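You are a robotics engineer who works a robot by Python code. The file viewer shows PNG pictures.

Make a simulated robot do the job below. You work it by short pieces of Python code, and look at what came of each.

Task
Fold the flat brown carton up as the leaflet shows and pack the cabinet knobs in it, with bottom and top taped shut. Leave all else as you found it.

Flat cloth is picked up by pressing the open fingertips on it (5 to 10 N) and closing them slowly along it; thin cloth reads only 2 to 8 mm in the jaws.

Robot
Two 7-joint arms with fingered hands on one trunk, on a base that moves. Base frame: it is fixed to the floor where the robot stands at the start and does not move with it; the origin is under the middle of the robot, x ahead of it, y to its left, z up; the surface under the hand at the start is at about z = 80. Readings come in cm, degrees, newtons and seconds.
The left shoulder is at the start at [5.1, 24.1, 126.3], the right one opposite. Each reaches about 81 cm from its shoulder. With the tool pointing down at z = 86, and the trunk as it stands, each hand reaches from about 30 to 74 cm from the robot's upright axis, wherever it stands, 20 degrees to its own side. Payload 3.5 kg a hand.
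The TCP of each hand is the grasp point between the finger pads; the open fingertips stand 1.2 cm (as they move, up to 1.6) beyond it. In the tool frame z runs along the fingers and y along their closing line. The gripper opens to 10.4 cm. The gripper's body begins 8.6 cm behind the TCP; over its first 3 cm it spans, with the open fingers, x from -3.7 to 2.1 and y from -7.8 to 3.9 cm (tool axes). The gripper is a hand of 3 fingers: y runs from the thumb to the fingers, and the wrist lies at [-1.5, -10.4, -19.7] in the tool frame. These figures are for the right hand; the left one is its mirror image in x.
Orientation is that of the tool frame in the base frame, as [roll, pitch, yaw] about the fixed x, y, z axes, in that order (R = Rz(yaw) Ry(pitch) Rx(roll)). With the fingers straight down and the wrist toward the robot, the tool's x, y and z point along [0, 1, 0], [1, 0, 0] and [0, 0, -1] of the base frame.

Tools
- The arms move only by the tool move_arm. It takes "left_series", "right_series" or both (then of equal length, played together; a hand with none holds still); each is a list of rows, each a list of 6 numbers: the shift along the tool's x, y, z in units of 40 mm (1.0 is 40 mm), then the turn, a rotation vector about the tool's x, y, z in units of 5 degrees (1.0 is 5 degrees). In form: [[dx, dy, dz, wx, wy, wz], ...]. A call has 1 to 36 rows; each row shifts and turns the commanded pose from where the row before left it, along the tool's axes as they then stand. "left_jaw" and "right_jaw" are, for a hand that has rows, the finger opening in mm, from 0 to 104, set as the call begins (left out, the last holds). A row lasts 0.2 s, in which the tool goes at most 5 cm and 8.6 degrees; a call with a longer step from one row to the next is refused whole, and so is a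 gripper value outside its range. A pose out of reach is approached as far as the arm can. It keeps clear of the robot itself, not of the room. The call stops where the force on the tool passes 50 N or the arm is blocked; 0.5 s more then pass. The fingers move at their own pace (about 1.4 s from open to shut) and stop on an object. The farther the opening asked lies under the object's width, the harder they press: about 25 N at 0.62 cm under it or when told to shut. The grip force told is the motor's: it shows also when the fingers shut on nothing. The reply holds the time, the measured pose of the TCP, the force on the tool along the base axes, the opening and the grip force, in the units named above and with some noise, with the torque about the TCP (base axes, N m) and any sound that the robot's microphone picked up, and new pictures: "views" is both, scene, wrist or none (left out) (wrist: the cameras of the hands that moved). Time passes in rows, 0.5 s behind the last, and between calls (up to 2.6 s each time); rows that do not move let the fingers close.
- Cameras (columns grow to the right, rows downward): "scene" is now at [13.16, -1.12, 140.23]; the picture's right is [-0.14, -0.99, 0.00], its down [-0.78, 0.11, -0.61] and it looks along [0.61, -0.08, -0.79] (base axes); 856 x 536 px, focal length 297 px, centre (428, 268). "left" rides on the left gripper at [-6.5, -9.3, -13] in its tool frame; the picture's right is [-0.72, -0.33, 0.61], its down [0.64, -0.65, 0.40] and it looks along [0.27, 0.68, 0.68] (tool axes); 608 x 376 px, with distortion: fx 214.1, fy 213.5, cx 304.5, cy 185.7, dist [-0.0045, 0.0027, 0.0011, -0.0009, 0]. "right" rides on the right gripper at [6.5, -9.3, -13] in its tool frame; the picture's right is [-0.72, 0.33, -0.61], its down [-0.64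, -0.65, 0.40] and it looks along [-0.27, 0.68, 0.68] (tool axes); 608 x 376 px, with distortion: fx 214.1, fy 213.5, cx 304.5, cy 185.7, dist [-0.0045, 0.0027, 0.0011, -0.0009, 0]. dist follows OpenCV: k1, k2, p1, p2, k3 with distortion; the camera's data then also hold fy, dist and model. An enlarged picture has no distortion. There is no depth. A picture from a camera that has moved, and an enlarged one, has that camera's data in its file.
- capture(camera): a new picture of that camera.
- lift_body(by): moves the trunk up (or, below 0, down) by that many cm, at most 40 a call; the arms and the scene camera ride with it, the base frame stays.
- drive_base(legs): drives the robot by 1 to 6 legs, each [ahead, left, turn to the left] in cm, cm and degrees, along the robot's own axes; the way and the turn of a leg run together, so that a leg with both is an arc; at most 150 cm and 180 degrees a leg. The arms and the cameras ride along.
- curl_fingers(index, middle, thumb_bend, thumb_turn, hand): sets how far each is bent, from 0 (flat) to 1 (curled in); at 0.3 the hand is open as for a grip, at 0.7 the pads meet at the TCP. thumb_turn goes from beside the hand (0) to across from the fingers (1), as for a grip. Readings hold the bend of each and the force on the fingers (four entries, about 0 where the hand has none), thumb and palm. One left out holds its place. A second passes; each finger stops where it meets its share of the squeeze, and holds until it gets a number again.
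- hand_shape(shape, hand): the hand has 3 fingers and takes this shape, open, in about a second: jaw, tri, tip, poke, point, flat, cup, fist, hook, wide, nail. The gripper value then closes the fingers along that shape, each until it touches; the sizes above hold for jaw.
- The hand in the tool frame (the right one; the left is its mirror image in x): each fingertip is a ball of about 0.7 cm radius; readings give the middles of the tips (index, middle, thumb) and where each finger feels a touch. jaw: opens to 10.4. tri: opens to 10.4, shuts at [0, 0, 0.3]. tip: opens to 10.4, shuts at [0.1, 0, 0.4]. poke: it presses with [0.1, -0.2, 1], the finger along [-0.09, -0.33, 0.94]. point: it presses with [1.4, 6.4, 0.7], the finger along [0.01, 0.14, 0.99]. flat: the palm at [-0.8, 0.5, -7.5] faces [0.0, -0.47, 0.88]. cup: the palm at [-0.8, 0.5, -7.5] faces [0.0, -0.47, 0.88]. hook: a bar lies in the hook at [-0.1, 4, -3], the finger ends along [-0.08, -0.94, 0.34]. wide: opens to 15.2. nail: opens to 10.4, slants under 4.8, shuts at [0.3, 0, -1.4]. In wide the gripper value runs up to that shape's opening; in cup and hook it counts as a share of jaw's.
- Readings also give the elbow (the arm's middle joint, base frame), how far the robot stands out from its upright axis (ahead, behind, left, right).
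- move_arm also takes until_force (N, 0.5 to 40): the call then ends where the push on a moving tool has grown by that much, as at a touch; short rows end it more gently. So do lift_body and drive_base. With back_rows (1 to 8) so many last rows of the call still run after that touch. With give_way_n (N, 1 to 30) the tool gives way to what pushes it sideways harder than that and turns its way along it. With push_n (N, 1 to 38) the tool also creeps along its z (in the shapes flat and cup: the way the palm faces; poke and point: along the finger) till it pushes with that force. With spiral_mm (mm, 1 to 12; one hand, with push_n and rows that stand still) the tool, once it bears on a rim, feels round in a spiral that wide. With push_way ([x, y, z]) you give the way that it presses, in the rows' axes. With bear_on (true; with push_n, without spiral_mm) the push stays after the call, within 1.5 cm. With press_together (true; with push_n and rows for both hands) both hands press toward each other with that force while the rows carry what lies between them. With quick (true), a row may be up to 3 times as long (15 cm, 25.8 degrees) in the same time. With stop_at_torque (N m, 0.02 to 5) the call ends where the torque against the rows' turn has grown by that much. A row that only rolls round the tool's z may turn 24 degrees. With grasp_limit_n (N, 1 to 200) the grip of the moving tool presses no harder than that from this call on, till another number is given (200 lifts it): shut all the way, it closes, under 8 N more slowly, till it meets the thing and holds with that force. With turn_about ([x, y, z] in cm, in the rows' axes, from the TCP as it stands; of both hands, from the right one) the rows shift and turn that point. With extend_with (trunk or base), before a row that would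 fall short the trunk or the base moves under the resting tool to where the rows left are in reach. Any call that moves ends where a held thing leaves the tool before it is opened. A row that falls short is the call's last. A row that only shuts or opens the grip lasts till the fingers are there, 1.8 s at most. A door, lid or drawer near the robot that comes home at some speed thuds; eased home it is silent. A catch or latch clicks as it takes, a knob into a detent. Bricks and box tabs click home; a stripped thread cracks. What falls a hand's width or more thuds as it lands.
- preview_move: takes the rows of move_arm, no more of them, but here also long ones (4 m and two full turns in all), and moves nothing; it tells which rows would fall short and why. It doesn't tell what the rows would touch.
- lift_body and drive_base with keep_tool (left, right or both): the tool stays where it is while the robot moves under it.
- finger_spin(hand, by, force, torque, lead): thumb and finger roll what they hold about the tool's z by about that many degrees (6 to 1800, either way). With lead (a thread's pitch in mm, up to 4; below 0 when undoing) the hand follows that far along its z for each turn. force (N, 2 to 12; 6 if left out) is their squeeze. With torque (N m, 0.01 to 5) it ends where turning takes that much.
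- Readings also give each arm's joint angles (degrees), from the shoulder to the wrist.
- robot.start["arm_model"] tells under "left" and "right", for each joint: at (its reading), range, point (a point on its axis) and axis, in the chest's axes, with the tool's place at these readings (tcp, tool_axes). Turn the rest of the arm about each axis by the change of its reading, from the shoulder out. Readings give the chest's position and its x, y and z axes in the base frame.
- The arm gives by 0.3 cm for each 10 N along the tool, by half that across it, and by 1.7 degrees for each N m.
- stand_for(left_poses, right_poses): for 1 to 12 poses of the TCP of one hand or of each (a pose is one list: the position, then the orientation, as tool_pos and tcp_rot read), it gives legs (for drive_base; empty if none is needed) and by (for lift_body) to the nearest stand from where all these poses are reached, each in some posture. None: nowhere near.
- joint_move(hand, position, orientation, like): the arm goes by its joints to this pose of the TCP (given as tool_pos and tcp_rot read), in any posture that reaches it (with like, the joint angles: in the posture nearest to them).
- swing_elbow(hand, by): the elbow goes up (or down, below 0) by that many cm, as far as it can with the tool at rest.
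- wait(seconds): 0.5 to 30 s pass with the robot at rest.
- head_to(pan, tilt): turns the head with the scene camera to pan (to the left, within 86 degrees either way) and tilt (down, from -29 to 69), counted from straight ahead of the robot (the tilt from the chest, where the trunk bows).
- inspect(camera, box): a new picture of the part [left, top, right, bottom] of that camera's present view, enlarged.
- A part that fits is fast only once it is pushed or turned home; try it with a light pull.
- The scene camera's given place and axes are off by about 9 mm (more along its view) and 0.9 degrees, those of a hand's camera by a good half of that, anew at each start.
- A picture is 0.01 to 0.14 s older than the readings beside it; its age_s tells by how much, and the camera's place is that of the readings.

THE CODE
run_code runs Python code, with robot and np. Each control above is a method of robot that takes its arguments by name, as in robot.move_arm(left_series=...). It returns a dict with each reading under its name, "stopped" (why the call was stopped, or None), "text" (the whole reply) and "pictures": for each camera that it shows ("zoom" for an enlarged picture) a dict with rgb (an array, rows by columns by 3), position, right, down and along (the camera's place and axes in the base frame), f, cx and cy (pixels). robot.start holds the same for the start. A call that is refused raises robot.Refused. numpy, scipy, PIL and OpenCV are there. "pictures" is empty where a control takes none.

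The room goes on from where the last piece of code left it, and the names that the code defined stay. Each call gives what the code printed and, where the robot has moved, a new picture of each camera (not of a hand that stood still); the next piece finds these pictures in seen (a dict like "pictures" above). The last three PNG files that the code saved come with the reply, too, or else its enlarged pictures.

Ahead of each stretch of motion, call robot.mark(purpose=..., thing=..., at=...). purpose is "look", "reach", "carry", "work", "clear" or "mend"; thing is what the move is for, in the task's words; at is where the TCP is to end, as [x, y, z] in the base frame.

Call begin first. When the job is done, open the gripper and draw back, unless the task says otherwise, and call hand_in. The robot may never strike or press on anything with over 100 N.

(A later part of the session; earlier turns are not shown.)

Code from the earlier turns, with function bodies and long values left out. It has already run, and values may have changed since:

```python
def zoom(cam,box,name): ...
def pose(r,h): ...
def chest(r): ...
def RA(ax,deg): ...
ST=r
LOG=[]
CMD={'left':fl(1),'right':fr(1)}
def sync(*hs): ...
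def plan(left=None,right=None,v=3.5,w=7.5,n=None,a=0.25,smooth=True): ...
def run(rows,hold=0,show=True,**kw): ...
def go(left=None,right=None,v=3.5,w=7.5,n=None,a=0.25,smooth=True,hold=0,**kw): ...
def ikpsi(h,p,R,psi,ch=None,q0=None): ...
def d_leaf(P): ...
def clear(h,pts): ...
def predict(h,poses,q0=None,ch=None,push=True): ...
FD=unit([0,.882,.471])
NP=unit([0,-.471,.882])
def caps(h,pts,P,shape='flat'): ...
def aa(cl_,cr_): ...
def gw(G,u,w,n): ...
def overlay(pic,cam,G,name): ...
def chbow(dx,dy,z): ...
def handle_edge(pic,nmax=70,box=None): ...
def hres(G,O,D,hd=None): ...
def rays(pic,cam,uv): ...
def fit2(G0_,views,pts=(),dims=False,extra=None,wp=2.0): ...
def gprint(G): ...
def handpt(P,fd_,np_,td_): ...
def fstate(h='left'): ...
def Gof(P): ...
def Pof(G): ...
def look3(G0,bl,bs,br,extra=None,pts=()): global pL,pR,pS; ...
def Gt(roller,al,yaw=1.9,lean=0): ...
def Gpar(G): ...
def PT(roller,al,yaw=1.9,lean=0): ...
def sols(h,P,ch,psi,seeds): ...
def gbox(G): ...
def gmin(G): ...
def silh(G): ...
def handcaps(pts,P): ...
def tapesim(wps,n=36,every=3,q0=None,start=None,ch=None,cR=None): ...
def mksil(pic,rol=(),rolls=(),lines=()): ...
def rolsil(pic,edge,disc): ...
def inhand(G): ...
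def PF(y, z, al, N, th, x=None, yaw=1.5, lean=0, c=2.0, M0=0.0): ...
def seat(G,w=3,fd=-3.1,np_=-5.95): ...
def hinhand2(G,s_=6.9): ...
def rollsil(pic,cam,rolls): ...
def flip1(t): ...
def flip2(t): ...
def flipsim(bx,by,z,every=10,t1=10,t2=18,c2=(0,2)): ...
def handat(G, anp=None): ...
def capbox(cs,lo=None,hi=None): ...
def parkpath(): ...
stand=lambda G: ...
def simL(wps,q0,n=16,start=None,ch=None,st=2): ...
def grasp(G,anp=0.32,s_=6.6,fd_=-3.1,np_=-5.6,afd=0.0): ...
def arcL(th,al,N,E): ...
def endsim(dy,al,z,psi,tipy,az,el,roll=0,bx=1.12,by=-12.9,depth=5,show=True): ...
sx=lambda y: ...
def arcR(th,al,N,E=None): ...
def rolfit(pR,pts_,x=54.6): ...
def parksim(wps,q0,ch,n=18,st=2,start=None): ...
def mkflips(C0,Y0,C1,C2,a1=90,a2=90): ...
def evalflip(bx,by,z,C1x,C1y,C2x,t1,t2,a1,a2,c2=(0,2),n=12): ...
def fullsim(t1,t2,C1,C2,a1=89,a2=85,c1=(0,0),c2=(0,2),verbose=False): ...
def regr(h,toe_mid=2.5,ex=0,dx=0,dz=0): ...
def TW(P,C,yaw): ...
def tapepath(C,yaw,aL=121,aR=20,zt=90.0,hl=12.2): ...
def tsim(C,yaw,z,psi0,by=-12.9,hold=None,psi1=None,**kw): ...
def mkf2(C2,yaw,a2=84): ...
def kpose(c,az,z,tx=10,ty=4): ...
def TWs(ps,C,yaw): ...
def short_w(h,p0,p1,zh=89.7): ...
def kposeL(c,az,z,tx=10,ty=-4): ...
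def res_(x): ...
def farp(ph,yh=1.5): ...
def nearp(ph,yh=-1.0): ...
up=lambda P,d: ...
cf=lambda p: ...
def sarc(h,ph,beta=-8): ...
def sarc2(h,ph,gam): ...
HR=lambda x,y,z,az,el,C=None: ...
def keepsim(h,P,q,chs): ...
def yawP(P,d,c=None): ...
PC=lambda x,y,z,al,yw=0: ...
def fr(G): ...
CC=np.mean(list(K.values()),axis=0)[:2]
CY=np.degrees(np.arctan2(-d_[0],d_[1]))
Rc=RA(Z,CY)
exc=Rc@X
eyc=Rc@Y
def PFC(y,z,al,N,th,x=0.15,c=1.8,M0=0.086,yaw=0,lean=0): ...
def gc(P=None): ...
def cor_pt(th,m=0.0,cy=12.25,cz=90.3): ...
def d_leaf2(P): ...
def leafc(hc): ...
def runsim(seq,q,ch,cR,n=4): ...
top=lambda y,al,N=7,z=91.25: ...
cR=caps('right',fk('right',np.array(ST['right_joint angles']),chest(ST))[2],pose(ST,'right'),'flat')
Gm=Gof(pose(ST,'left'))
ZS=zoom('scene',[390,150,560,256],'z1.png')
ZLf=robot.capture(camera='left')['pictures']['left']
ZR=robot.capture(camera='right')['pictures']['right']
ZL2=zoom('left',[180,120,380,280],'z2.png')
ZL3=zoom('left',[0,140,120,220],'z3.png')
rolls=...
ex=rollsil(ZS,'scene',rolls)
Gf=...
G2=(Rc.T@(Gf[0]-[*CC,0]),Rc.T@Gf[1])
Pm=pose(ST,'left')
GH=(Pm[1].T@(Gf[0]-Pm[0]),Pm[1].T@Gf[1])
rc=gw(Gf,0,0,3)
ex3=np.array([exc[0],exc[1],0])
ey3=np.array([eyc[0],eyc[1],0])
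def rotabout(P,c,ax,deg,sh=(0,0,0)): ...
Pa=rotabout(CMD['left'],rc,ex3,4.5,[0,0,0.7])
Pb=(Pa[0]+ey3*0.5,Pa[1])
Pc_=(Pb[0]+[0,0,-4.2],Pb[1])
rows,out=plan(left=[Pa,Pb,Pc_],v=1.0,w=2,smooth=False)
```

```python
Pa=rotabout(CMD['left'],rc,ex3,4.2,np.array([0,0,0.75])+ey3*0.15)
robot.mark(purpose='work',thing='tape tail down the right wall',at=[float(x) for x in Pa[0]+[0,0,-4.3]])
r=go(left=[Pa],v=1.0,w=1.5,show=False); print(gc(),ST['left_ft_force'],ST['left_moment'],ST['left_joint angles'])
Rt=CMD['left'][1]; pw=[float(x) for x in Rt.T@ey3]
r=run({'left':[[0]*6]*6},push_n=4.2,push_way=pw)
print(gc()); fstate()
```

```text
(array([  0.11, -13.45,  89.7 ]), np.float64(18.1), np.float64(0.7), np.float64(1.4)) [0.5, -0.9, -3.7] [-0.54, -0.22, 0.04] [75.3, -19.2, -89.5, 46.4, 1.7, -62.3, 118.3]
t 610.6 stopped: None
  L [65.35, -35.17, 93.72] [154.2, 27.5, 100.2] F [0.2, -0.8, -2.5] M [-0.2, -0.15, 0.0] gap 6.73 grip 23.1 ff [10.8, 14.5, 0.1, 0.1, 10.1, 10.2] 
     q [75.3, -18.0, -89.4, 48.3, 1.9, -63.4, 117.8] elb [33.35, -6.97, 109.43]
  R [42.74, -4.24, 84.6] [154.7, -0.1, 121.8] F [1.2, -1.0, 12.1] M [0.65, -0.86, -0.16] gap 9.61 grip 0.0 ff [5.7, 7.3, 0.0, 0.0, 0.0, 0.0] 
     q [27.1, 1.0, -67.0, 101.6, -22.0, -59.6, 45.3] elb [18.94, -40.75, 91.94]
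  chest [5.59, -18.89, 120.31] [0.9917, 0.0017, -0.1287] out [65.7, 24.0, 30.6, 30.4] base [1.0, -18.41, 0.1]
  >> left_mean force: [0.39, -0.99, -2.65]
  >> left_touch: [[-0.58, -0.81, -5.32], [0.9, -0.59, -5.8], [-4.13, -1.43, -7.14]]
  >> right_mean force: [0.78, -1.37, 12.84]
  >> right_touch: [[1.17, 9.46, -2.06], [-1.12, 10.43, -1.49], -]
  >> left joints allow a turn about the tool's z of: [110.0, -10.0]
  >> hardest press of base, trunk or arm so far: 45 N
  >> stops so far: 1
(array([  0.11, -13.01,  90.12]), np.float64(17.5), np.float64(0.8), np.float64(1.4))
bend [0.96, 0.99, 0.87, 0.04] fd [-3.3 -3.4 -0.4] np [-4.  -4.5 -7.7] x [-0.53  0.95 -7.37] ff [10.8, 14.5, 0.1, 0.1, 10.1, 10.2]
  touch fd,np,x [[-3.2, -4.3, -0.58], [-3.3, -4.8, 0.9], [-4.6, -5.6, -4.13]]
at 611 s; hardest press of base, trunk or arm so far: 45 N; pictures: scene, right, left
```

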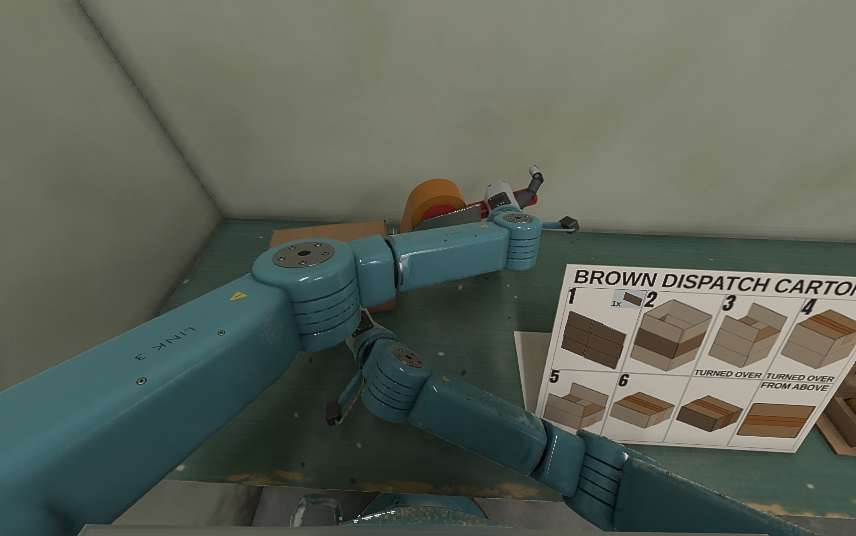

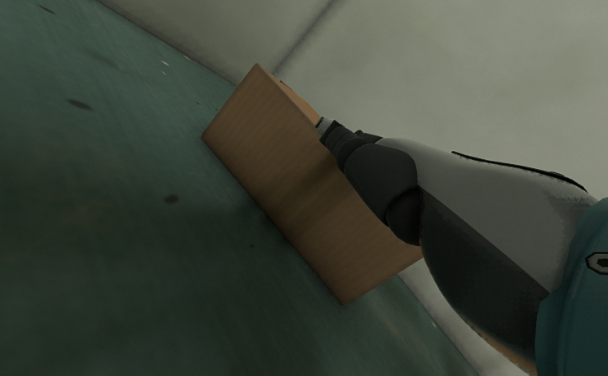

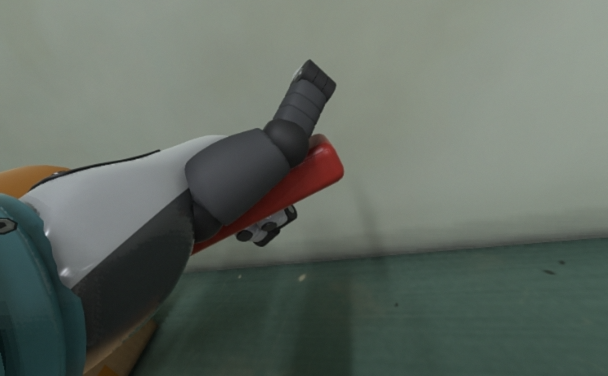

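```python
sync('left'); Pa=(CMD['left'][0]+np.array([0,0,-1.4])-ey3*0.35,CMD['left'][1])
r=go(left=[Pa],v=0.6,w=1.5,show=False,hold=2); print(gc(),ST.get('left_mean force'),ST['left_moment'],ST['left_joint angles'],ST.get('heard'))
Rt=CMD['left'][1]; pw=[float(x) for x in Rt.T@ey3]
r=run({'left':[[0]*6]*6},push_n=4.2,push_way=pw)
print(gc()); fstate()
```

```text
(array([  0.04, -13.26,  89.25]), np.float64(16.1), np.float64(0.7), np.float64(1.6)) [0.63, -2.01, 0.42] [0.42, 0.03, -0.01] [74.2, -20.5, -90.0, 43.2, 1.4, -61.2, 117.2] None
t 613.4 stopped: None
  L [65.35, -35.44, 92.37] [154.4, 26.2, 100.3] F [0.4, -3.3, 0.3] M [0.5, 0.04, 0.02] gap 6.77 grip 26.3 ff [11.8, 14.7, 0.0, 0.0, 3.6, 21.5] 
     q [74.2, -20.1, -89.9, 44.0, 1.3, -61.5, 117.3] elb [32.66, -7.56, 109.41]
  R [42.73, -4.26, 84.59] [154.6, -0.1, 121.8] F [-0.5, -1.8, 13.6] M [0.62, -0.92, -0.14] gap 0.0 grip 0.1 ff [5.3, 7.6, 0.1, 0.0, 0.0, 0.0] 
     q [27.1, 1.0, -67.0, 101.6, -21.9, -59.6, 45.3] elb [18.94, -40.75, 91.94]
  chest [5.57, -18.91, 120.31] [0.9917, 0.0018, -0.1285] out [65.7, 24.0, 30.7, 30.4] base [1.0, -18.41, 0.1]
  >> left_mean force: [0.64, -3.28, 0.5]
  >> left_touch: [[-0.62, -0.75, -5.44], [0.92, -0.6, -5.87], [-3.95, -1.51, -7.24]]
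  >> right_mean force: [0.7, -0.84, 13.18]
  >> right_touch: [[1.13, 9.41, -2.01], [-1.13, 10.42, -1.51], -]
  >> left joints allow a turn about the tool's z of: [110.0, -10.0]
  >> hardest press of base, trunk or arm so far: 45 N
  >> stops so far: 1
(array([  0.05, -13.21,  89.34]), np.float64(16.2), np.float64(0.8), np.float64(1.6))
bend [0.96, 0.99, 0.86, 0.03] fd [-3.3 -3.4 -0.5] np [-4.  -4.6 -7.7] x [-0.53  1.01 -7.29] ff [11.8, 14.7, 0.0, 0.0, 3.6, 21.5]
  touch fd,np,x [[-3.2, -4.4, -0.62], [-3.3, -4.9, 0.92], [-4.7, -5.7, -3.95]]
at 613 s; hardest press of base, trunk or arm so far: 45 N; pictures: scene, right, left
```

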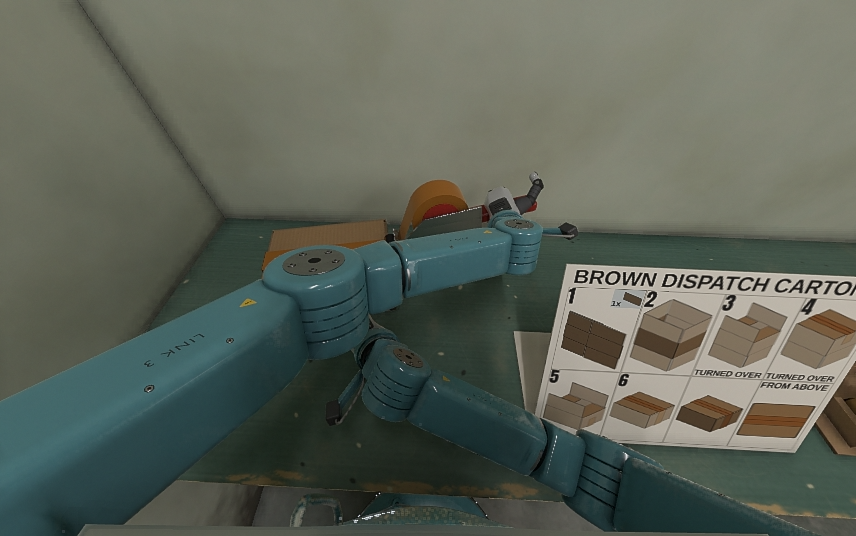

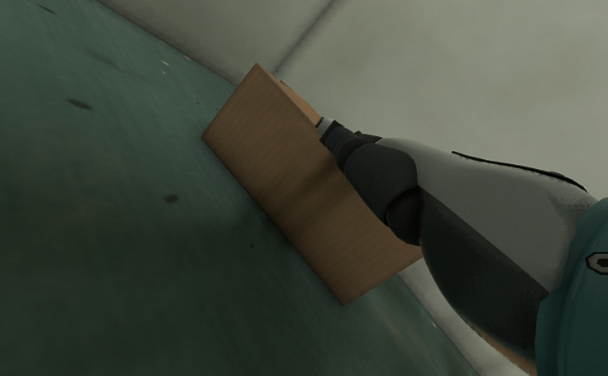

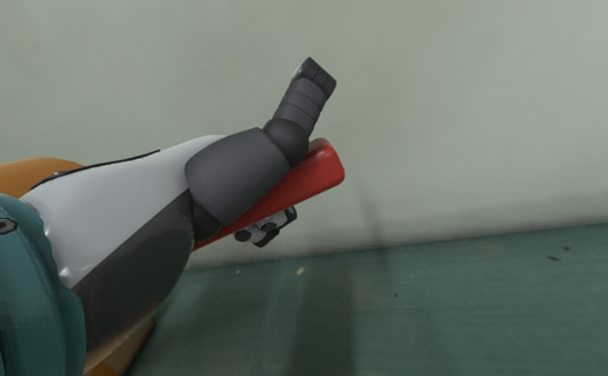

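```python
ZA=zoom('scene',[345,205,435,261],'z1.png'); overlay(ZA,'scene',Gof(pose(ST,'left')),'z2.png')
print(gc(CMD['left']))
```

```text
(array([  0.05, -13.21,  89.34]), np.float64(16.2), np.float64(0.8), np.float64(1.6))
at 613 s; hardest press of base, trunk or arm so far: 45 N; pictures: z1.png, z2.png
```

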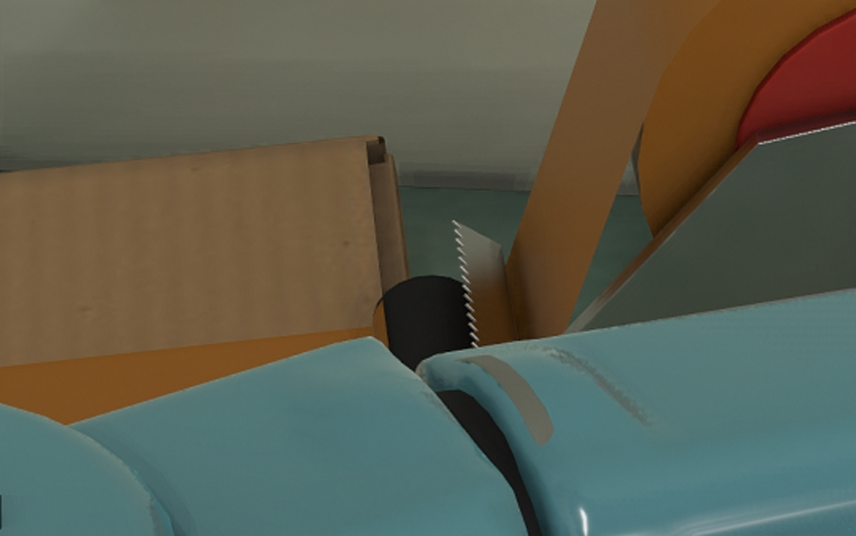

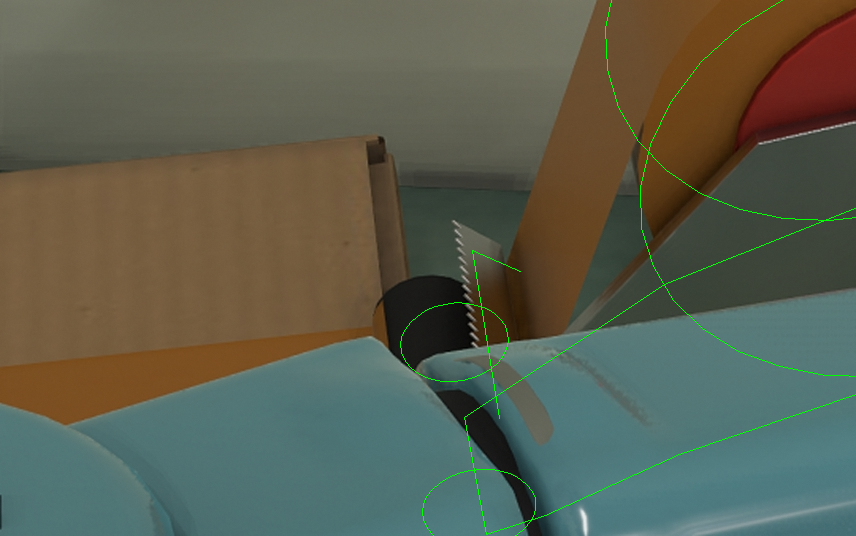

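```python
Pa=(CMD['left'][0]-ey3*1.0+np.array([0,0,0.15]),CMD['left'][1])
r=go(left=[Pa],v=0.35,w=1.5,show=False,hold=2); print(gc(),ST.get('left_mean force'),ST['left_moment'],ST['left_joint angles'],ST.get('heard'))
ZA=zoom('scene',[345,205,435,261],'z1.png'); overlay(ZA,'scene',Gof(pose(ST,'left')),'z2.png'); fstate()
```

```text
(array([  0.3 , -14.41,  88.42]), np.float64(18.5), np.float64(0.3), np.float64(1.1)) [-0.12, -0.09, -4.41] [-0.59, -0.25, 0.01] [73.8, -22.0, -89.7, 40.3, -0.2, -58.6, 119.6] None
bend [0.96, 0.99, 0.86, 0.04] fd [-3.2 -3.3 -0.4] np [-4.  -4.4 -7.6] x [-0.61  1.01 -7.45] ff [11.9, 18.5, 0.0, 0.0, 16.0, 10.0]
  touch fd,np,x [[-3.3, -4.5, -0.65], [-3.4, -4.8, 0.92], [-4.6, -5.6, -4.32]]
at 615 s; hardest press of base, trunk or arm so far: 45 N; pictures: scene, left, z1.png, z2.png
```

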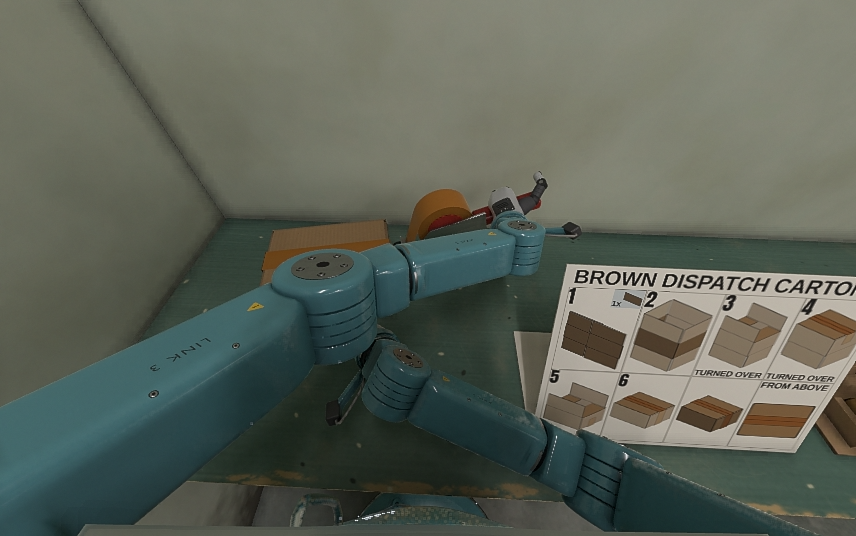

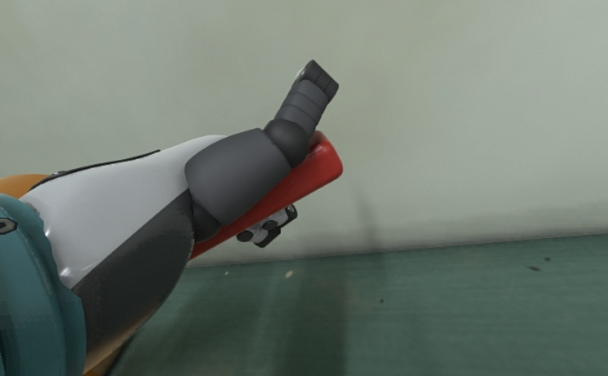

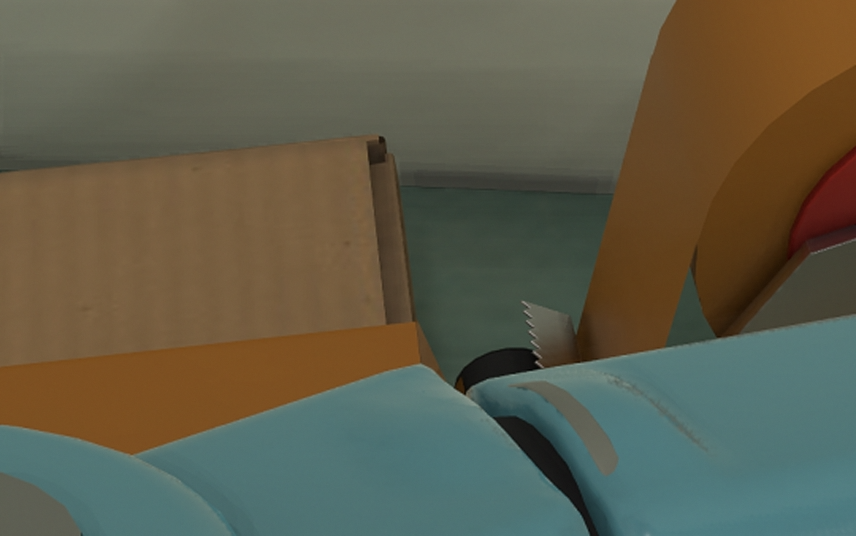

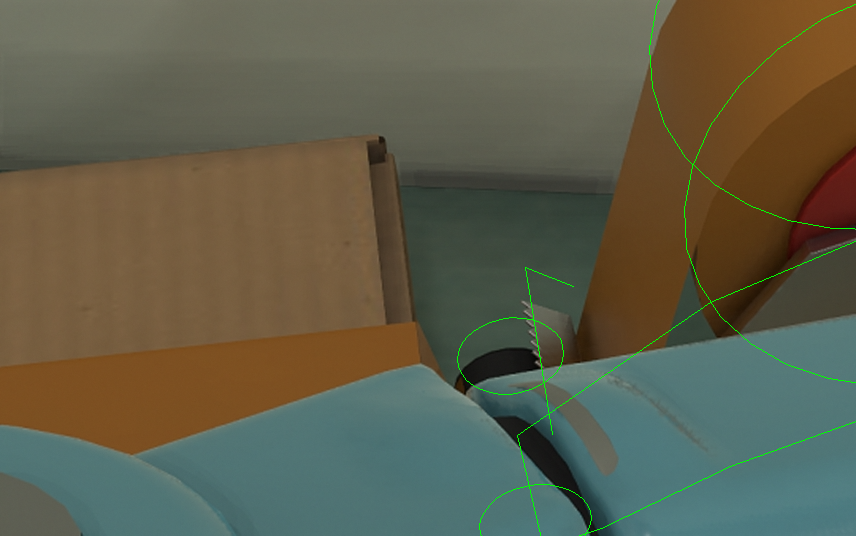

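```python
sync('left'); P0=CMD['left']; rc=gw(Gof(P0),0,0,3)+[0,0,-0.3]
Pa=rotabout(P0,rc,ex3,1.5,np.array([0,0,1.0])+ey3*0.7); Pb=(Pa[0]+ey3*0.4,Pa[1]); Pc_=(Pb[0]+[0,0,-3.8],Pb[1])
q=runsim([P0,Pa,Pb,Pc_],np.array(ST['left_joint angles']),chest(ST),cR)
rows,out=plan(left=[Pa,Pb,Pc_],v=0.6,w=2,smooth=False)
print(robot.preview_move(left_series=rows['left'])['text'])
for by,zc in ((-18.4,118.3),(-20.5,120.3),(-20.5,119)):
    ch=chbow(1.0,by,zc); print(by,zc)
    qR=predict('right',[pose(ST,'right')]*2,None,ch,push=False)[-1]; cR2=caps('right',qR[3],pose(ST,'right'),'flat'); print('  R',np.round(qR[0]).astype(int),np.round(qR[3][3],1),{k[:4]:round(float(v),1) for k,v in clear('right',qR[3]).items() if v<8})
    runsim([P0,P0,Pb,Pc_],np.array(ST['left_joint angles']),ch,cR2)
```

```text
[  0.3  -13.72  89.42] 17.0 [ 74 -20 -90  44   1 -61 118] psi 74 elb [ 33.  -8. 109.] wr [ 46. -32. 104.] lw 29.0 aa 3.5 elb wr leaf (1.1, 'wr') 
    [  0.3  -13.32  89.42] 17.0 [ 74 -19 -90  46   1 -62 118] psi 74 elb [ 33.  -7. 109.] wr [ 46. -31. 104.] lw 29.0 aa 3.8 elb wr leaf (1.4, 'wr') 
    [  0.3  -13.32  85.62] 17.0 [ 71 -23 -92  36  -3 -56 122] psi 74 elb [ 31.  -9. 108.] wr [ 46. -31. 100.] lw 29.0 aa 1.5 elb wr leaf (0.6, 'wr') 
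every row is in reach
left fingertips at the last pose, as now bent (base frame): [[62.1, -34.6, 93.0], [61.6, -33.0, 92.6], [65.7, -38.6, 99.1]]
-18.4 118.3
  R [ 28   1 -67 106 -20 -63  43] [ 19.5 -40.3  90.1] {'leaf': 3.6, 'benc': 3.3}
    [  0.3  -14.41  88.42] 18.5 [ 76 -21 -88  45   1 -62 118] psi 73 elb [ 33.  -8. 108.] wr [ 46. -32. 103.] lw 28.5 aa 2.4 elb wr leaf (0.7, 'wr') 
    [  0.3  -13.32  89.42] 17.0 [ 77 -19 -88  49   2 -65 116] psi 74 elb [ 34.  -7. 108.] wr [ 46. -31. 104.] lw 28.5 aa 3.3 elb wr leaf (1.4, 'wr') 
    [  0.3  -13.32  85.62] 17.0 [ 73 -21 -91  42  -1 -60 119] psi 74 elb [ 33.  -8. 107.] wr [ 46. -31. 100.] lw 28.5 aa 1.1 elb wr leaf (0.6, 'wr') 
-20.5 120.3
  R [ 28  -2 -68  98 -23 -59  46] [ 19.  -40.7  92.3] {'leaf': 5.2, 'benc': 5.5}
    [  0.3  -14.41  88.42] 18.5 [ 74 -17 -90  48   0 -61 119] psi 74 elb [ 33.  -8. 109.] wr [ 46. -32. 103.] lw 30.6 aa 3.0 elb wr leaf (0.7, 'wr') 
    [  0.3  -13.32  89.42] 17.0 [ 74 -15 -90  52   1 -64 118] psi 75 elb [ 34.  -7. 109.] wr [ 46. -31. 104.] lw 30.6 aa 3.8 elb wr leaf (1.4, 'wr') 
    [  0.3  -13.32  85.62] 17.0 [ 71 -17 -92  44  -3 -59 121] psi 75 elb [ 33.  -8. 108.] wr [ 46. -31. 100.] lw 30.6 aa 1.6 elb wr leaf (0.6, 'wr') 
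-20.5 119
  R [ 28  -3 -67 100 -22 -62  44] [ 19.4 -40.6  91. ] {'leaf': 4.2, 'benc': 4.2}
    [  0.3  -14.41  88.42] 18.5 [ 75 -16 -89  52   1 -64 118] psi 74 elb [ 34.  -7. 108.] wr [ 46. -32. 103.] lw 30.6 aa 2.9 elb wr leaf (0.7, 'wr') 
    [  0.3  -13.32  89.42] 17.0 [ 76 -14 -89  55   2 -66 117] psi 74 elb [ 34.  -6. 108.] wr [ 46. -31. 104.] lw 30.6 aa 3.8 elb wr leaf (1.4, 'wr') 
    [  0.3  -13.32  85.62] 17.0 [ 73 -16 -91  49  -2 -61 120] psi 74 elb [ 33.  -7. 107.] wr [ 46. -31. 100.] lw 30.6 aa 1.6 elb wr leaf (0.6, 'wr')
at 615 s; hardest press of base, trunk or arm so far: 45 N; pictures: scene
```

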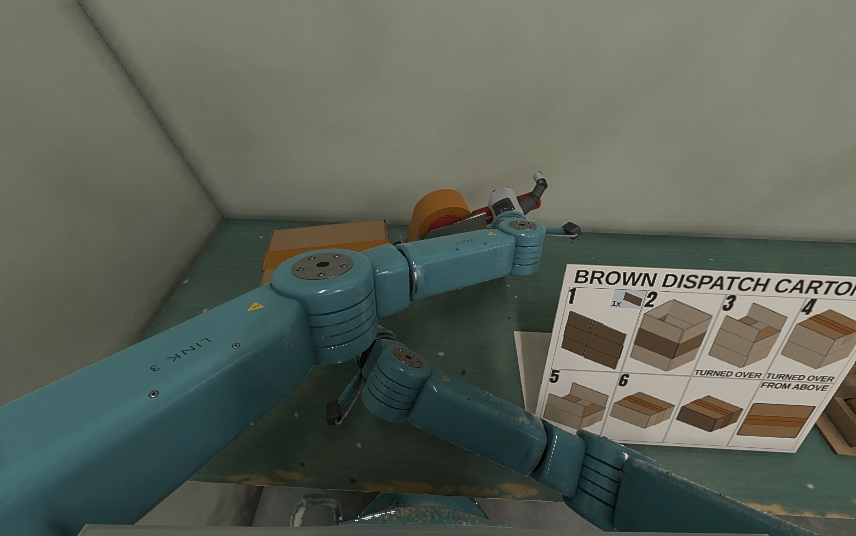

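```python
robot.mark(purpose='work',thing='tape tail down the right wall',at=[float(x) for x in Pc_[0]])
r=go(left=[Pa],v=0.6,w=1.0,show=False); print(gc(),ST['left_ft_force'],ST['left_moment'],ST['left_joint angles'])
Rt=CMD['left'][1]; pw=[float(x) for x in Rt.T@ey3]
r=run({'left':[[0]*6]*7},push_n=4.2,push_way=pw)
print(gc()); fstate()
ZA=zoom('scene',[345,205,435,261],'z1.png'); overlay(ZA,'scene',Gof(pose(ST,'left')),'z1.png')
```

```text
(array([  0.2 , -13.57,  89.52]), np.float64(16.8), np.float64(0.5), np.float64(1.5)) [0.4, -1.4, -3.8] [-0.6, -0.25, 0.01] [74.3, -20.6, -89.2, 43.3, 1.0, -60.7, 117.1]
t 617.9 stopped: None
  L [65.24, -35.28, 92.8] [154.2, 26.9, 99.7] F [0.5, -2.4, -4.3] M [-0.59, -0.28, 0.04] gap 6.73 grip 22.7 ff [10.6, 14.3, 0.1, 0.0, 14.8, 5.9] 
     q [74.2, -18.6, -89.1, 46.6, 0.8, -62.0, 117.2] elb [33.24, -6.9, 109.36]
  R [42.68, -4.23, 84.64] [154.6, -0.1, 121.8] F [2.4, -0.2, 11.7] M [0.53, -0.74, -0.11] gap 0.0 grip 0.1 ff [4.6, 7.5, 0.1, 0.0, 0.1, 0.0] 
     q [27.1, 1.1, -66.9, 101.7, -21.8, -59.6, 45.2] elb [18.94, -40.75, 91.94]
  chest [5.62, -18.87, 120.3] [0.9916, 0.0018, -0.129] out [65.9, 24.0, 30.7, 30.4] base [1.0, -18.41, 0.1]
  >> left_mean force: [0.55, -1.92, -4.05]
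  >> left_touch: [[-0.77, -0.83, -5.43], [0.85, -0.74, -5.74], [-4.39, -1.45, -7.19]]
  >> right_mean force: [0.16, -1.4, 13.24]
  >> right_touch: [[1.18, 9.39, -1.98], [-1.02, 10.3, -1.48], -]
  >> left joints allow a turn about the tool's z of: [110.0, -10.0]
  >> hardest press of base, trunk or arm so far: 45 N
  >> stops so far: 1
(array([  0.2 , -13.04,  89.46]), np.float64(16.9), np.float64(0.3), np.float64(1.4))
bend [0.95, 0.98, 0.86, 0.02] fd [-3.2 -3.2 -0.5] np [-4.  -4.3 -7.7] x [-0.57  1.04 -7.38] ff [10.6, 14.3, 0.1, 0.0, 14.8, 5.9]
  touch fd,np,x [[-3.3, -4.4, -0.77], [-3.4, -4.7, 0.85], [-4.7, -5.7, -4.39]]
at 618 s; hardest press of base, trunk or arm so far: 45 N; pictures: scene, left, z1.png
```

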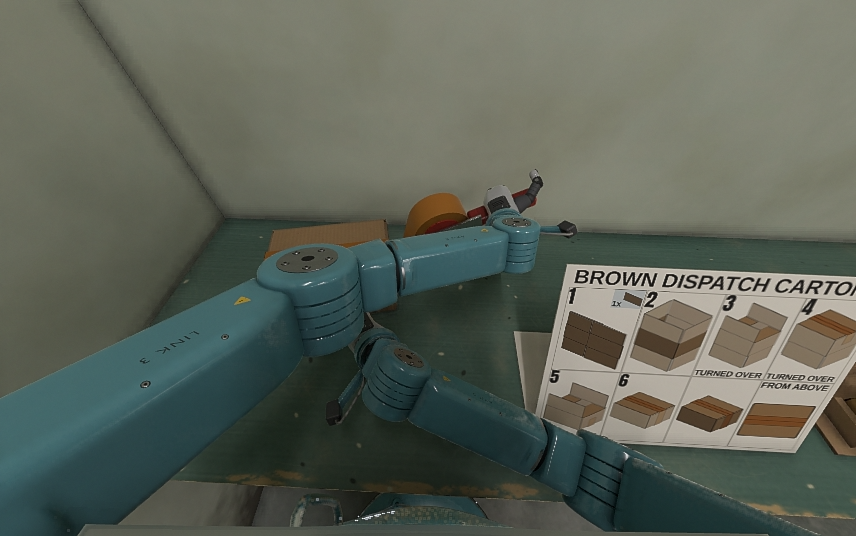

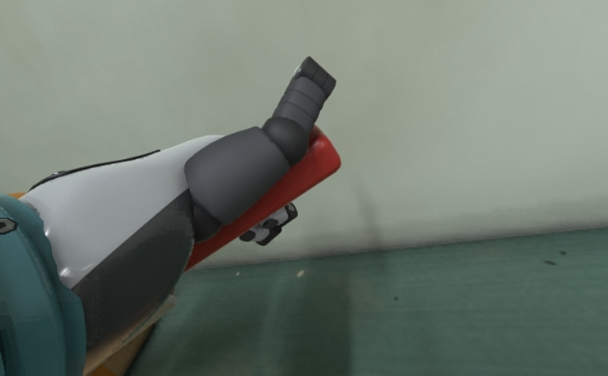

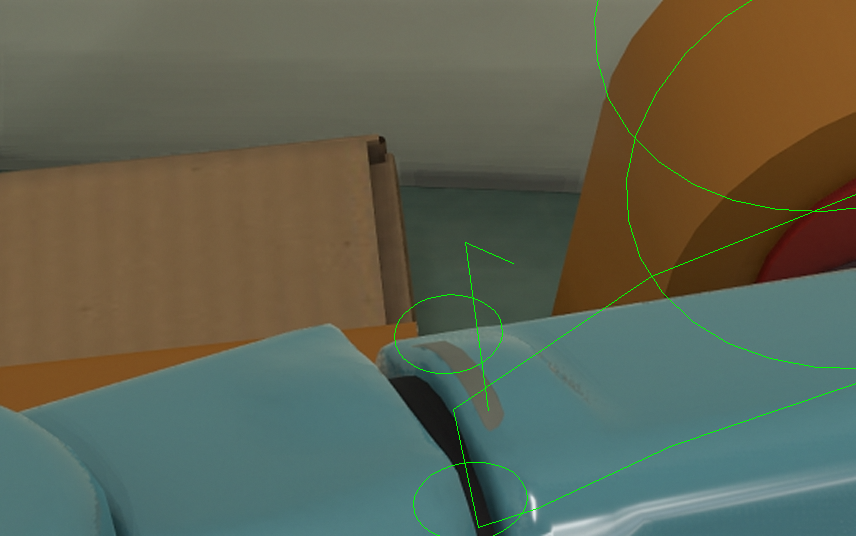

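```python
Gm=Gof(pose(ST,'left'))
ZS=zoom('scene',[390,150,560,256],'z1.png')
ZL2=zoom('left',[180,110,380,280],'z2.png')
ZL4=zoom('left',[60,270,220,376],'z3.png')
```

```text
at 618 s; hardest press of base, trunk or arm so far: 45 N; pictures: z1.png, z2.png, z3.png
```

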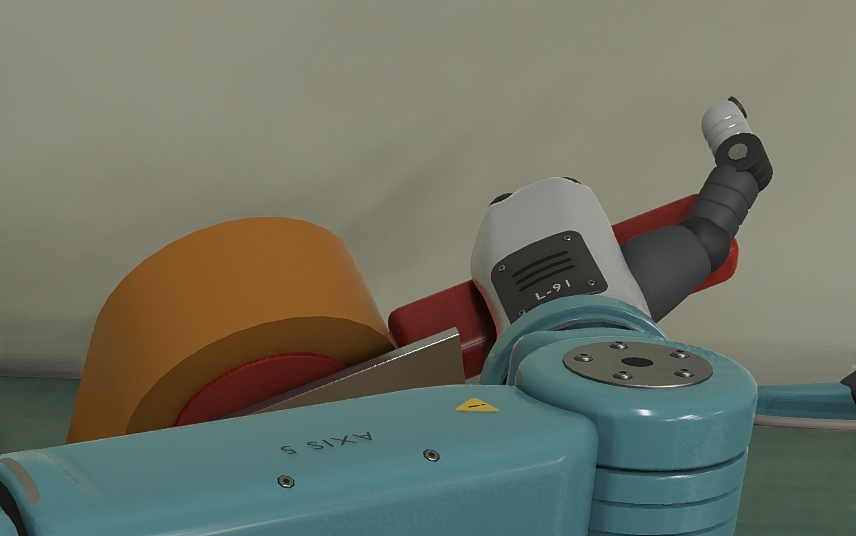

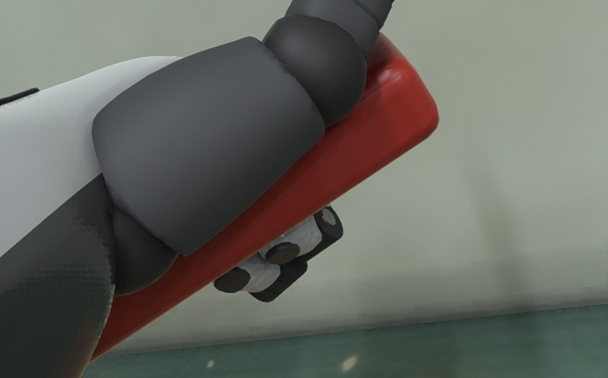

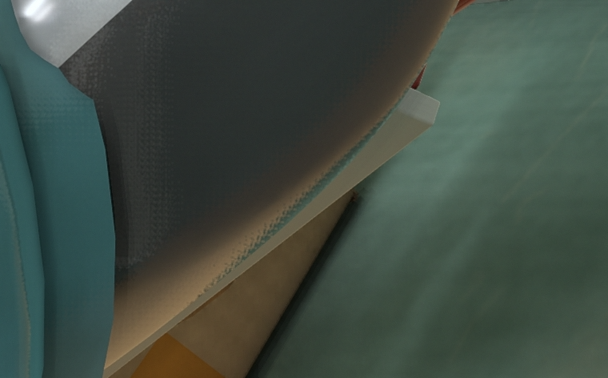

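```python
rolls=[((265,217),5.5),((180,238),5.5),((115,290),5.5),((325,230),5.5),((310,316),.5),((220,337),.5),((150,390),.5),((370,326),.5)]
ex=rollsil(ZS,'scene',rolls)
Gf=fit2(Gm,[(ZS,'scene',[600,170,800,320]),(ZL2,'left',None)],pts=[(ZS,'scene',(458,333),(18.67,5.91,0)),(ZL4,'left',(434,125),(18.11,.34,0))],extra=lambda G:np.array(ex(G))*2)
G2=(Rc.T@(Gf[0]-[*CC,0]),Rc.T@Gf[1]); print(Gpar(G2),np.round(ex(Gf),2))
overlay(ZS,'scene',Gf,'z1.png'); overlay(ZL2,'left',Gf,'z2.png'); overlay(ZL4,'left',Gf,'z3.png')
inhand(Gf); inhand(Gof(pose(ST,'left'))); print(FD,NP)
```

```text
n [70, 70] rms [0.14, 0.22] dims 
(array([ -1.85, -13.45,  88.27]), np.float64(20.8), np.float64(7.7), np.float64(-5.9)) [ 0.   -0.07 -0.15  0.11 -0.    0.06 -0.01  0.08]
2 [-3.71 -6.57  4.79] 6.4 [-3.2  -5.79  0.49] 12 [-2.56 -4.8  -4.98] a [ 0.11  0.18 -0.98] b [-0.18 -0.96 -0.19] n [ 0.98 -0.19  0.08]
2 [-2.81 -6.59  4.65] 6.4 [-2.68 -5.5   0.39] 12 [-2.52 -4.11 -5.04] a [ 0.03  0.25 -0.97] b [-0.02 -0.97 -0.25] n [ 1.   -0.02  0.02]
[0.   0.88 0.47] [ 0.   -0.47  0.88]
at 618 s; hardest press of base, trunk or arm so far: 45 N; pictures: z1.png, z2.png, z3.png
```

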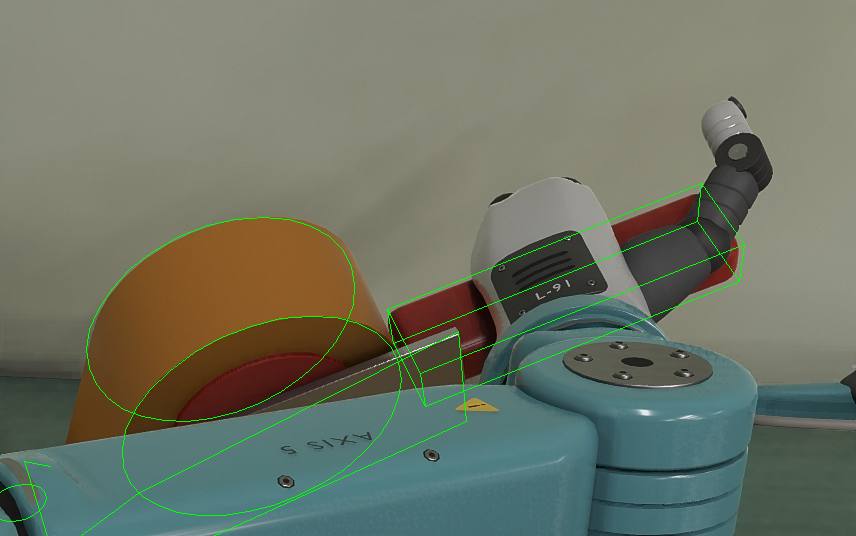

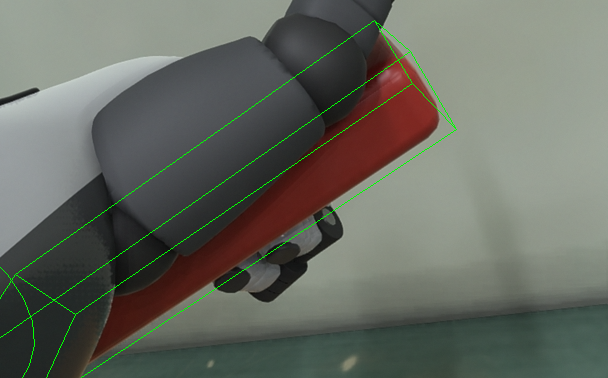

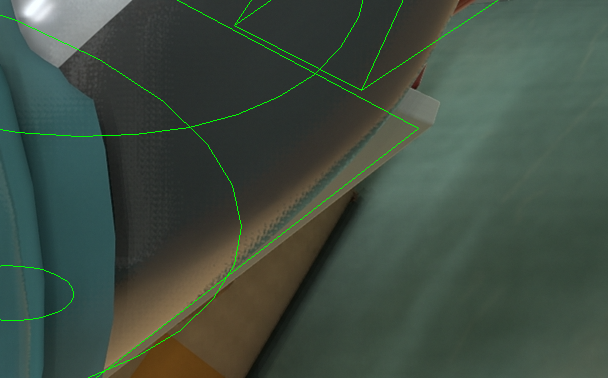

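```python
for l in LOG:
    if l.get('left_shape')=='fingers' and l['left_tool_pos'][1]<-20 or (550<l['time']<572):
        print(l['time'],l['left_tool_pos'],'F',l.get('left_mean force',l['left_ft_force']),'M',l['left_moment'][0],'b',l['left_bend'],'ff',l['left_finger forces'],l.get('heard'))
```

```text
295.5 [60.83, -30.74, 116.44] F [0.2, -0.53, 1.65] M 0.54 b [0.97, 1.0, 0.35, 0.04] ff [18.1, 10.0, 0.0, 0.0, 1.7, 16.2] rip, rip, rip, rip
299.0 [61.03, -35.19, 111.31] F [-0.33, -0.15, 2.2] M 0.73 b [0.97, 1.0, 0.34, 0.0] ff [19.2, 10.9, 0.0, 0.0, 0.1, 22.6] rip
301.5 [60.95, -35.45, 110.74] F [0.32, -0.53, 4.02] M 1.06 b [0.97, 1.0, 0.34, 0.0] ff [21.1, 12.2, 0.1, 0.1, 0.1, 27.8] None
304.8 [60.92, -35.86, 111.27] F [-0.08, -0.1, -4.17] M -0.5 b [0.98, 1.0, 0.34, 0.02] ff [17.0, 12.5, 0.1, 0.0, 4.5, 7.1] snap
306.3 [61.82, -33.72, 120.75] F [0.3, -0.3, -3.8] M -0.52 b [0.98, 1.0, 0.34, 0.02] ff [16.7, 12.1, 0.0, 0.1, 4.4, 7.4] None
392.7 [60.17, -32.27, 110.0] F [0.6, -0.6, -4.0] M -0.56 b [0.96, 0.98, 0.91, 0.02] ff [14.7, 12.7, 0.0, 0.1, 13.3, 9.6] rip, rip
395.8 [60.26, -34.17, 105.3] F [-0.1, -1.2, -4.6] M -0.75 b [0.96, 0.99, 0.9, 0.05] ff [14.9, 20.6, 0.0, 0.0, 20.2, 10.2] None
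396.9 [60.2, -34.05, 105.35] F [0.02, -1.73, -4.11] M -0.73 b [0.96, 0.99, 0.9, 0.05] ff [15.0, 20.6, 0.1, 0.0, 20.0, 10.5] None
398.0 [60.25, -34.01, 105.33] F [0.05, -2.31, -3.91] M -0.78 b [0.96, 0.99, 0.9, 0.05] ff [14.6, 20.3, 0.0, 0.0, 19.9, 9.8] None
399.8 [60.21, -33.99, 105.35] F [0.05, -1.73, -4.33] M -0.71 b [0.96, 0.99, 0.9, 0.05] ff [14.5, 20.2, 0.1, 0.0, 19.7, 10.1] None
401.7 [60.1, -33.05, 104.33] F [-0.4, -2.6, -3.4] M -0.71 b [0.96, 0.98, 0.9, 0.01] ff [12.9, 13.2, 0.0, 0.1, 15.4, 6.4] rip
403.6 [60.24, -33.74, 99.19] F [0.8, -5.2, -3.6] M -0.71 b [0.96, 0.98, 0.9, 0.03] ff [14.8, 18.8, 0.0, 0.0, 21.0, 7.8] None
407.7 [60.22, -23.62, 126.71] F [0.4, -0.4, -4.4] M -0.46 b [0.96, 0.99, 0.9, 0.05] ff [16.1, 16.4, 0.0, 0.0, 14.8, 16.5] snap
409.2 [60.29, -23.55, 126.77] F [-0.8, 1.0, -4.9] M -0.48 b [0.96, 0.99, 0.9, 0.05] ff [16.0, 16.5, 0.0, 0.0, 14.8, 16.6] None
552.6 [70.6, 19.71, 101.55] F [0.7, -0.5, 0.2] M -0.03 b [0.69, 0.68, 0.88, 0.08] ff [0.0, 0.0, 0.0, 0.1, 0.5, 0.0] None
554.0 [70.59, 19.71, 101.57] F [-0.06, 0.08, -0.32] M -0.03 b [0.8, 0.86, 0.84, 0.08] ff [0.1, 0.0, 0.0, 0.0, 0.2, 0.1] None
555.2 [70.59, 19.71, 101.6] F [-0.07, 0.21, -0.05] M -0.01 b [0.88, 0.94, 0.78, 0.07] ff [0.0, 0.0, 0.1, 0.0, 0.0, 0.2] None
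556.6 [70.65, 19.7, 101.63] F [-0.31, -0.22, 1.46] M -0.07 b [0.95, 0.98, 0.87, 0.07] ff [3.5, 12.2, 0.0, 0.0, 6.2, 4.2] None
557.6 [70.67, 19.7, 101.58] F [-1.17, 0.13, 3.26] M 0.13 b [0.96, 0.99, 0.84, 0.05] ff [12.1, 16.0, 0.1, 0.0, 9.8, 11.8] None
558.9 [70.69, 19.66, 101.65] F [-0.81, 0.11, 3.88] M 0.01 b [0.96, 0.98, 0.88, 0.06] ff [11.7, 14.2, 0.0, 0.1, 8.3, 11.5] None
560.2 [70.68, 19.7, 101.62] F [-0.81, 1.11, 3.54] M 0.09 b [0.96, 0.98, 0.81, 0.05] ff [14.5, 12.0, 0.0, 0.0, 6.9, 12.1] None
562.8 [72.56, 12.6, 117.46] F [0.3, 0.5, -4.8] M -0.09 b [0.96, 0.99, 0.86, 0.06] ff [15.8, 15.4, 0.0, 0.0, 8.3, 17.8] None
565.6 [55.67, 22.85, 118.17] F [0.04, 0.33, -3.86] M -0.06 b [0.96, 0.99, 0.87, 0.06] ff [14.7, 14.7, 0.1, 0.1, 7.4, 16.7] None
566.8 [55.64, 22.83, 118.19] F [0.04, -0.3, -4.03] M -0.04 b [0.96, 0.99, 0.87, 0.06] ff [14.7, 14.7, 0.0, 0.0, 7.6, 16.6] None
570.1 [54.31, 25.08, 109.23] F [-1.1, 4.18, -4.16] M 1.1 b [0.95, 0.99, 0.89, 0.03] ff [16.6, 18.3, 0.0, 0.0, 0.0, 37.0] rip
603.7 [64.47, -30.69, 103.61] F [0.27, -0.07, 1.34] M 0.51 b [0.96, 0.99, 0.88, 0.03] ff [13.6, 13.6, 0.0, 0.0, 2.0, 23.7] rip, rip
607.6 [65.33, -35.53, 94.77] F [-0.15, -0.14, -4.11] M -0.6 b [0.96, 0.98, 0.87, 0.03] ff [10.6, 15.7, 0.0, 0.1, 12.4, 6.8] None
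608.9 [65.39, -35.57, 93.56] F [0.5, -0.9, -3.7] M -0.54 b [0.96, 0.98, 0.87, 0.03] ff [10.5, 15.7, 0.0, 0.1, 12.4, 7.0] None
610.6 [65.35, -35.17, 93.72] F [0.39, -0.99, -2.65] M -0.2 b [0.96, 0.99, 0.87, 0.04] ff [10.8, 14.5, 0.1, 0.1, 10.1, 10.2] None
612.1 [65.31, -35.51, 92.24] F [0.63, -2.01, 0.42] M 0.42 b [0.96, 0.99, 0.86, 0.03] ff [11.5, 16.8, 0.1, 0.0, 5.1, 21.0] None
613.4 [65.35, -35.44, 92.37] F [0.64, -3.28, 0.5] M 0.5 b [0.96, 0.99, 0.86, 0.03] ff [11.8, 14.7, 0.0, 0.0, 3.6, 21.5] None
615.1 [65.53, -36.51, 92.47] F [-0.12, -0.09, -4.41] M -0.59 b [0.96, 0.99, 0.86, 0.04] ff [11.9, 18.5, 0.0, 0.0, 16.0, 10.0] None
616.0 [65.4, -35.78, 92.81] F [0.4, -1.4, -3.8] M -0.6 b [0.96, 0.99, 0.86, 0.04] ff [12.2, 18.8, 0.0, 0.0, 17.0, 9.7] None
617.9 [65.24, -35.28, 92.8] F [0.55, -1.92, -4.05] M -0.59 b [0.95, 0.98, 0.86, 0.02] ff [10.6, 14.3, 0.1, 0.0, 14.8, 5.9] None
at 618 s; hardest press of base, trunk or arm so far: 45 N; pictures: none, as the robot has not moved
```

```python
Pm=pose(ST,'left'); GH=(Pm[1].T@(Gf[0]-Pm[0]),Pm[1].T@Gf[1]); GH_slip=GH; print(gc())
def d_leaf3(P):
    a,b=np.array([25.6,80.]),np.array([41.2,106.3]); q=P[[0,2]]; t=np.clip((q-a)@(b-a)/((b-a)@(b-a)),0,1); d=np.linalg.norm(q-a-t*(b-a))
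    d1=np.hypot(d,max(P[1]+36.1,0)); d2=np.linalg.norm([max(P[0]-44.8,0),max(P[1]+36.1,0),max(P[2]-80.5,0)])
    d3=np.hypot(d_leaf(np.array([P[0],-50,P[2]])),max(P[1]+42,0))
    return min(d1,d2,d3)
def leafc(hc): return min((round(float(min(d_leaf3(c[1]+(c[2]-c[1])*t) for t in np.linspace(0,1,8))-c[3]),1),c[0]) for c in hc)
PCl=lambda x,y,z,al,yw=0,ln=0:TW(PT([x,y,z],al,yw,ln),CC,CY)
qL=np.array(ST['left_joint angles'])
for al,yw,ln in ((12,2,-2),(8,2,-2),(8,0,0),(8,5,-5),(8,2,5),(4,2,0)):
  for by,zc in ((-18.4,120.3),(-22,120.3),(-25,120.3)):
    ch=chbow(1.0,by,zc); qR=predict('right',[pose(ST,'right')]*2,None,ch,push=False)[-1]; cR2=caps('right',qR[3],pose(ST,'right'),'flat')
    P=PCl(0.1,-13.5,85.5,al,yw,ln); o=''
    for psi in (75,90):
        q,e,ea,pts=ikpsi('left',*P,psi,ch,qL); hc=handcaps(pts,P)
        o+=' | psi%d %s e%.1f aa%.1f lf%s'%(psi,np.round(q[[1,3]]).astype(int),e,aa(hc,cR2)[0],leafc(hc))
    print(al,yw,ln,by,'Rq2',round(qR[0][1]),'wr',np.round(pts[5]),o)
```

```text
(array([ -1.85, -13.45,  88.27]), np.float64(20.8), np.float64(7.7), np.float64(-5.9))
12 2 -2 -18.4 Rq2 2 wr [ 47. -30. 100.]  | psi75 [-23  33] e1.4 aa1.3 lf(5.7, 'wr') | psi90 [-23  33] e1.4 aa1.7 lf(5.7, 'wr')
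12 2 -2 -22 Rq2 -5 wr [ 48. -32. 100.]  | psi75 [-18  39] e0.0 aa0.8 lf(5.6, 'wr') | psi90 [-19  39] e0.0 aa2.3 lf(5.6, 'wr')
12 2 -2 -25 Rq2 -10 wr [ 48. -32. 100.]  | psi75 [-10  51] e0.0 aa1.2 lf(5.6, 'wr') | psi90 [-11  51] e0.0 aa3.3 lf(5.6, 'wr')
8 2 -2 -18.4 Rq2 2 wr [ 47. -30.  99.]  | psi75 [-23  33] e2.3 aa0.8 lf(6.0, 'wr') | psi90 [-23  33] e2.3 aa1.0 lf(6.0, 'wr')
8 2 -2 -22 Rq2 -5 wr [ 48. -33.  98.]  | psi75 [-23  29] e0.2 aa-0.5 lf(5.5, 'fore') | psi90 [-23  30] e0.2 aa0.4 lf(5.5, 'fore')
8 2 -2 -25 Rq2 -10 wr [ 48. -33.  98.]  | psi75 [-14  43] e0.0 aa-0.1 lf(5.8, 'fore') | psi90 [-15  43] e0.0 aa1.7 lf(5.7, 'fore')
8 0 0 -18.4 Rq2 2 wr [ 47. -30.  99.]  | psi75 [-23  33] e1.8 aa0.9 lf(5.8, 'cam') | psi90 [-23  33] e1.8 aa1.2 lf(5.8, 'cam')
8 0 0 -22 Rq2 -5 wr [ 48. -32.  99.]  | psi75 [-21  34] e0.0 aa0.0 lf(5.5, 'fore') | psi90 [-21  34] e0.0 aa1.3 lf(5.5, 'fore')
8 0 0 -25 Rq2 -10 wr [ 48. -32.  99.]  | psi75 [-12  47] e0.0 aa0.5 lf(5.7, 'wr') | psi90 [-13  47] e0.0 aa2.5 lf(5.7, 'wr')
8 5 -5 -18.4 Rq2 2 wr [ 47. -30.  98.]  | psi75 [-23  32] e3.1 aa0.6 lf(6.4, 'wr') | psi90 [-23  32] e3.1 aa0.8 lf(6.4, 'wr')
8 5 -5 -22 Rq2 -5 wr [ 48. -32.  98.]  | psi75 [-23  28] e1.0 aa-0.8 lf(5.8, 'fore') | psi90 [-23  29] e1.0 aa-0.3 lf(5.8, 'fore')
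8 5 -5 -25 Rq2 -10 wr [ 49. -33.  98.]  | psi75 [-18  34] e0.0 aa-1.0 lf(5.7, 'fore') | psi90 [-19  34] e0.0 aa0.5 lf(5.7, 'fore')
8 2 5 -18.4 Rq2 2 wr [ 48. -30. 100.]  | psi75 [-23  31] e2.5 aa1.7 lf(6.6, 'wr') | psi90 [-23  31] e2.5 aa2.0 lf(6.6, 'wr')
8 2 5 -22 Rq2 -5 wr [ 50. -32. 100.]  | psi75 [-23  27] e0.4 aa0.6 lf(6.0, 'fore') | psi90 [-23  28] e0.4 aa1.3 lf(6.1, 'fore')
8 2 5 -25 Rq2 -10 wr [ 50. -32. 100.]  | psi75 [-15  40] e0.0 aa0.7 lf(6.3, 'fore') | psi90 [-15  40] e0.0 aa2.5 lf(6.2, 'fore')
4 2 0 -18.4 Rq2 2 wr [ 47. -30.  98.]  | psi75 [-23  32] e3.3 aa0.5 lf(6.4, 'wr') | psi90 [-23  32] e3.3 aa0.7 lf(6.4, 'wr')
4 2 0 -22 Rq2 -5 wr [ 48. -32.  98.]  | psi75 [-23  28] e1.2 aa-0.8 lf(5.8, 'fore') | psi90 [-23  28] e1.2 aa-0.4 lf(5.8, 'fore')
4 2 0 -25 Rq2 -10 wr [ 49. -34.  98.]  | psi75 [-19  32] e0.0 aa-1.0 lf(5.7, 'fore') | psi90 [-20  32] e0.0 aa0.3 lf(5.7, 'fore')
at 618 s; hardest press of base, trunk or arm so far: 45 N; pictures: none, as the robot has not moved
```

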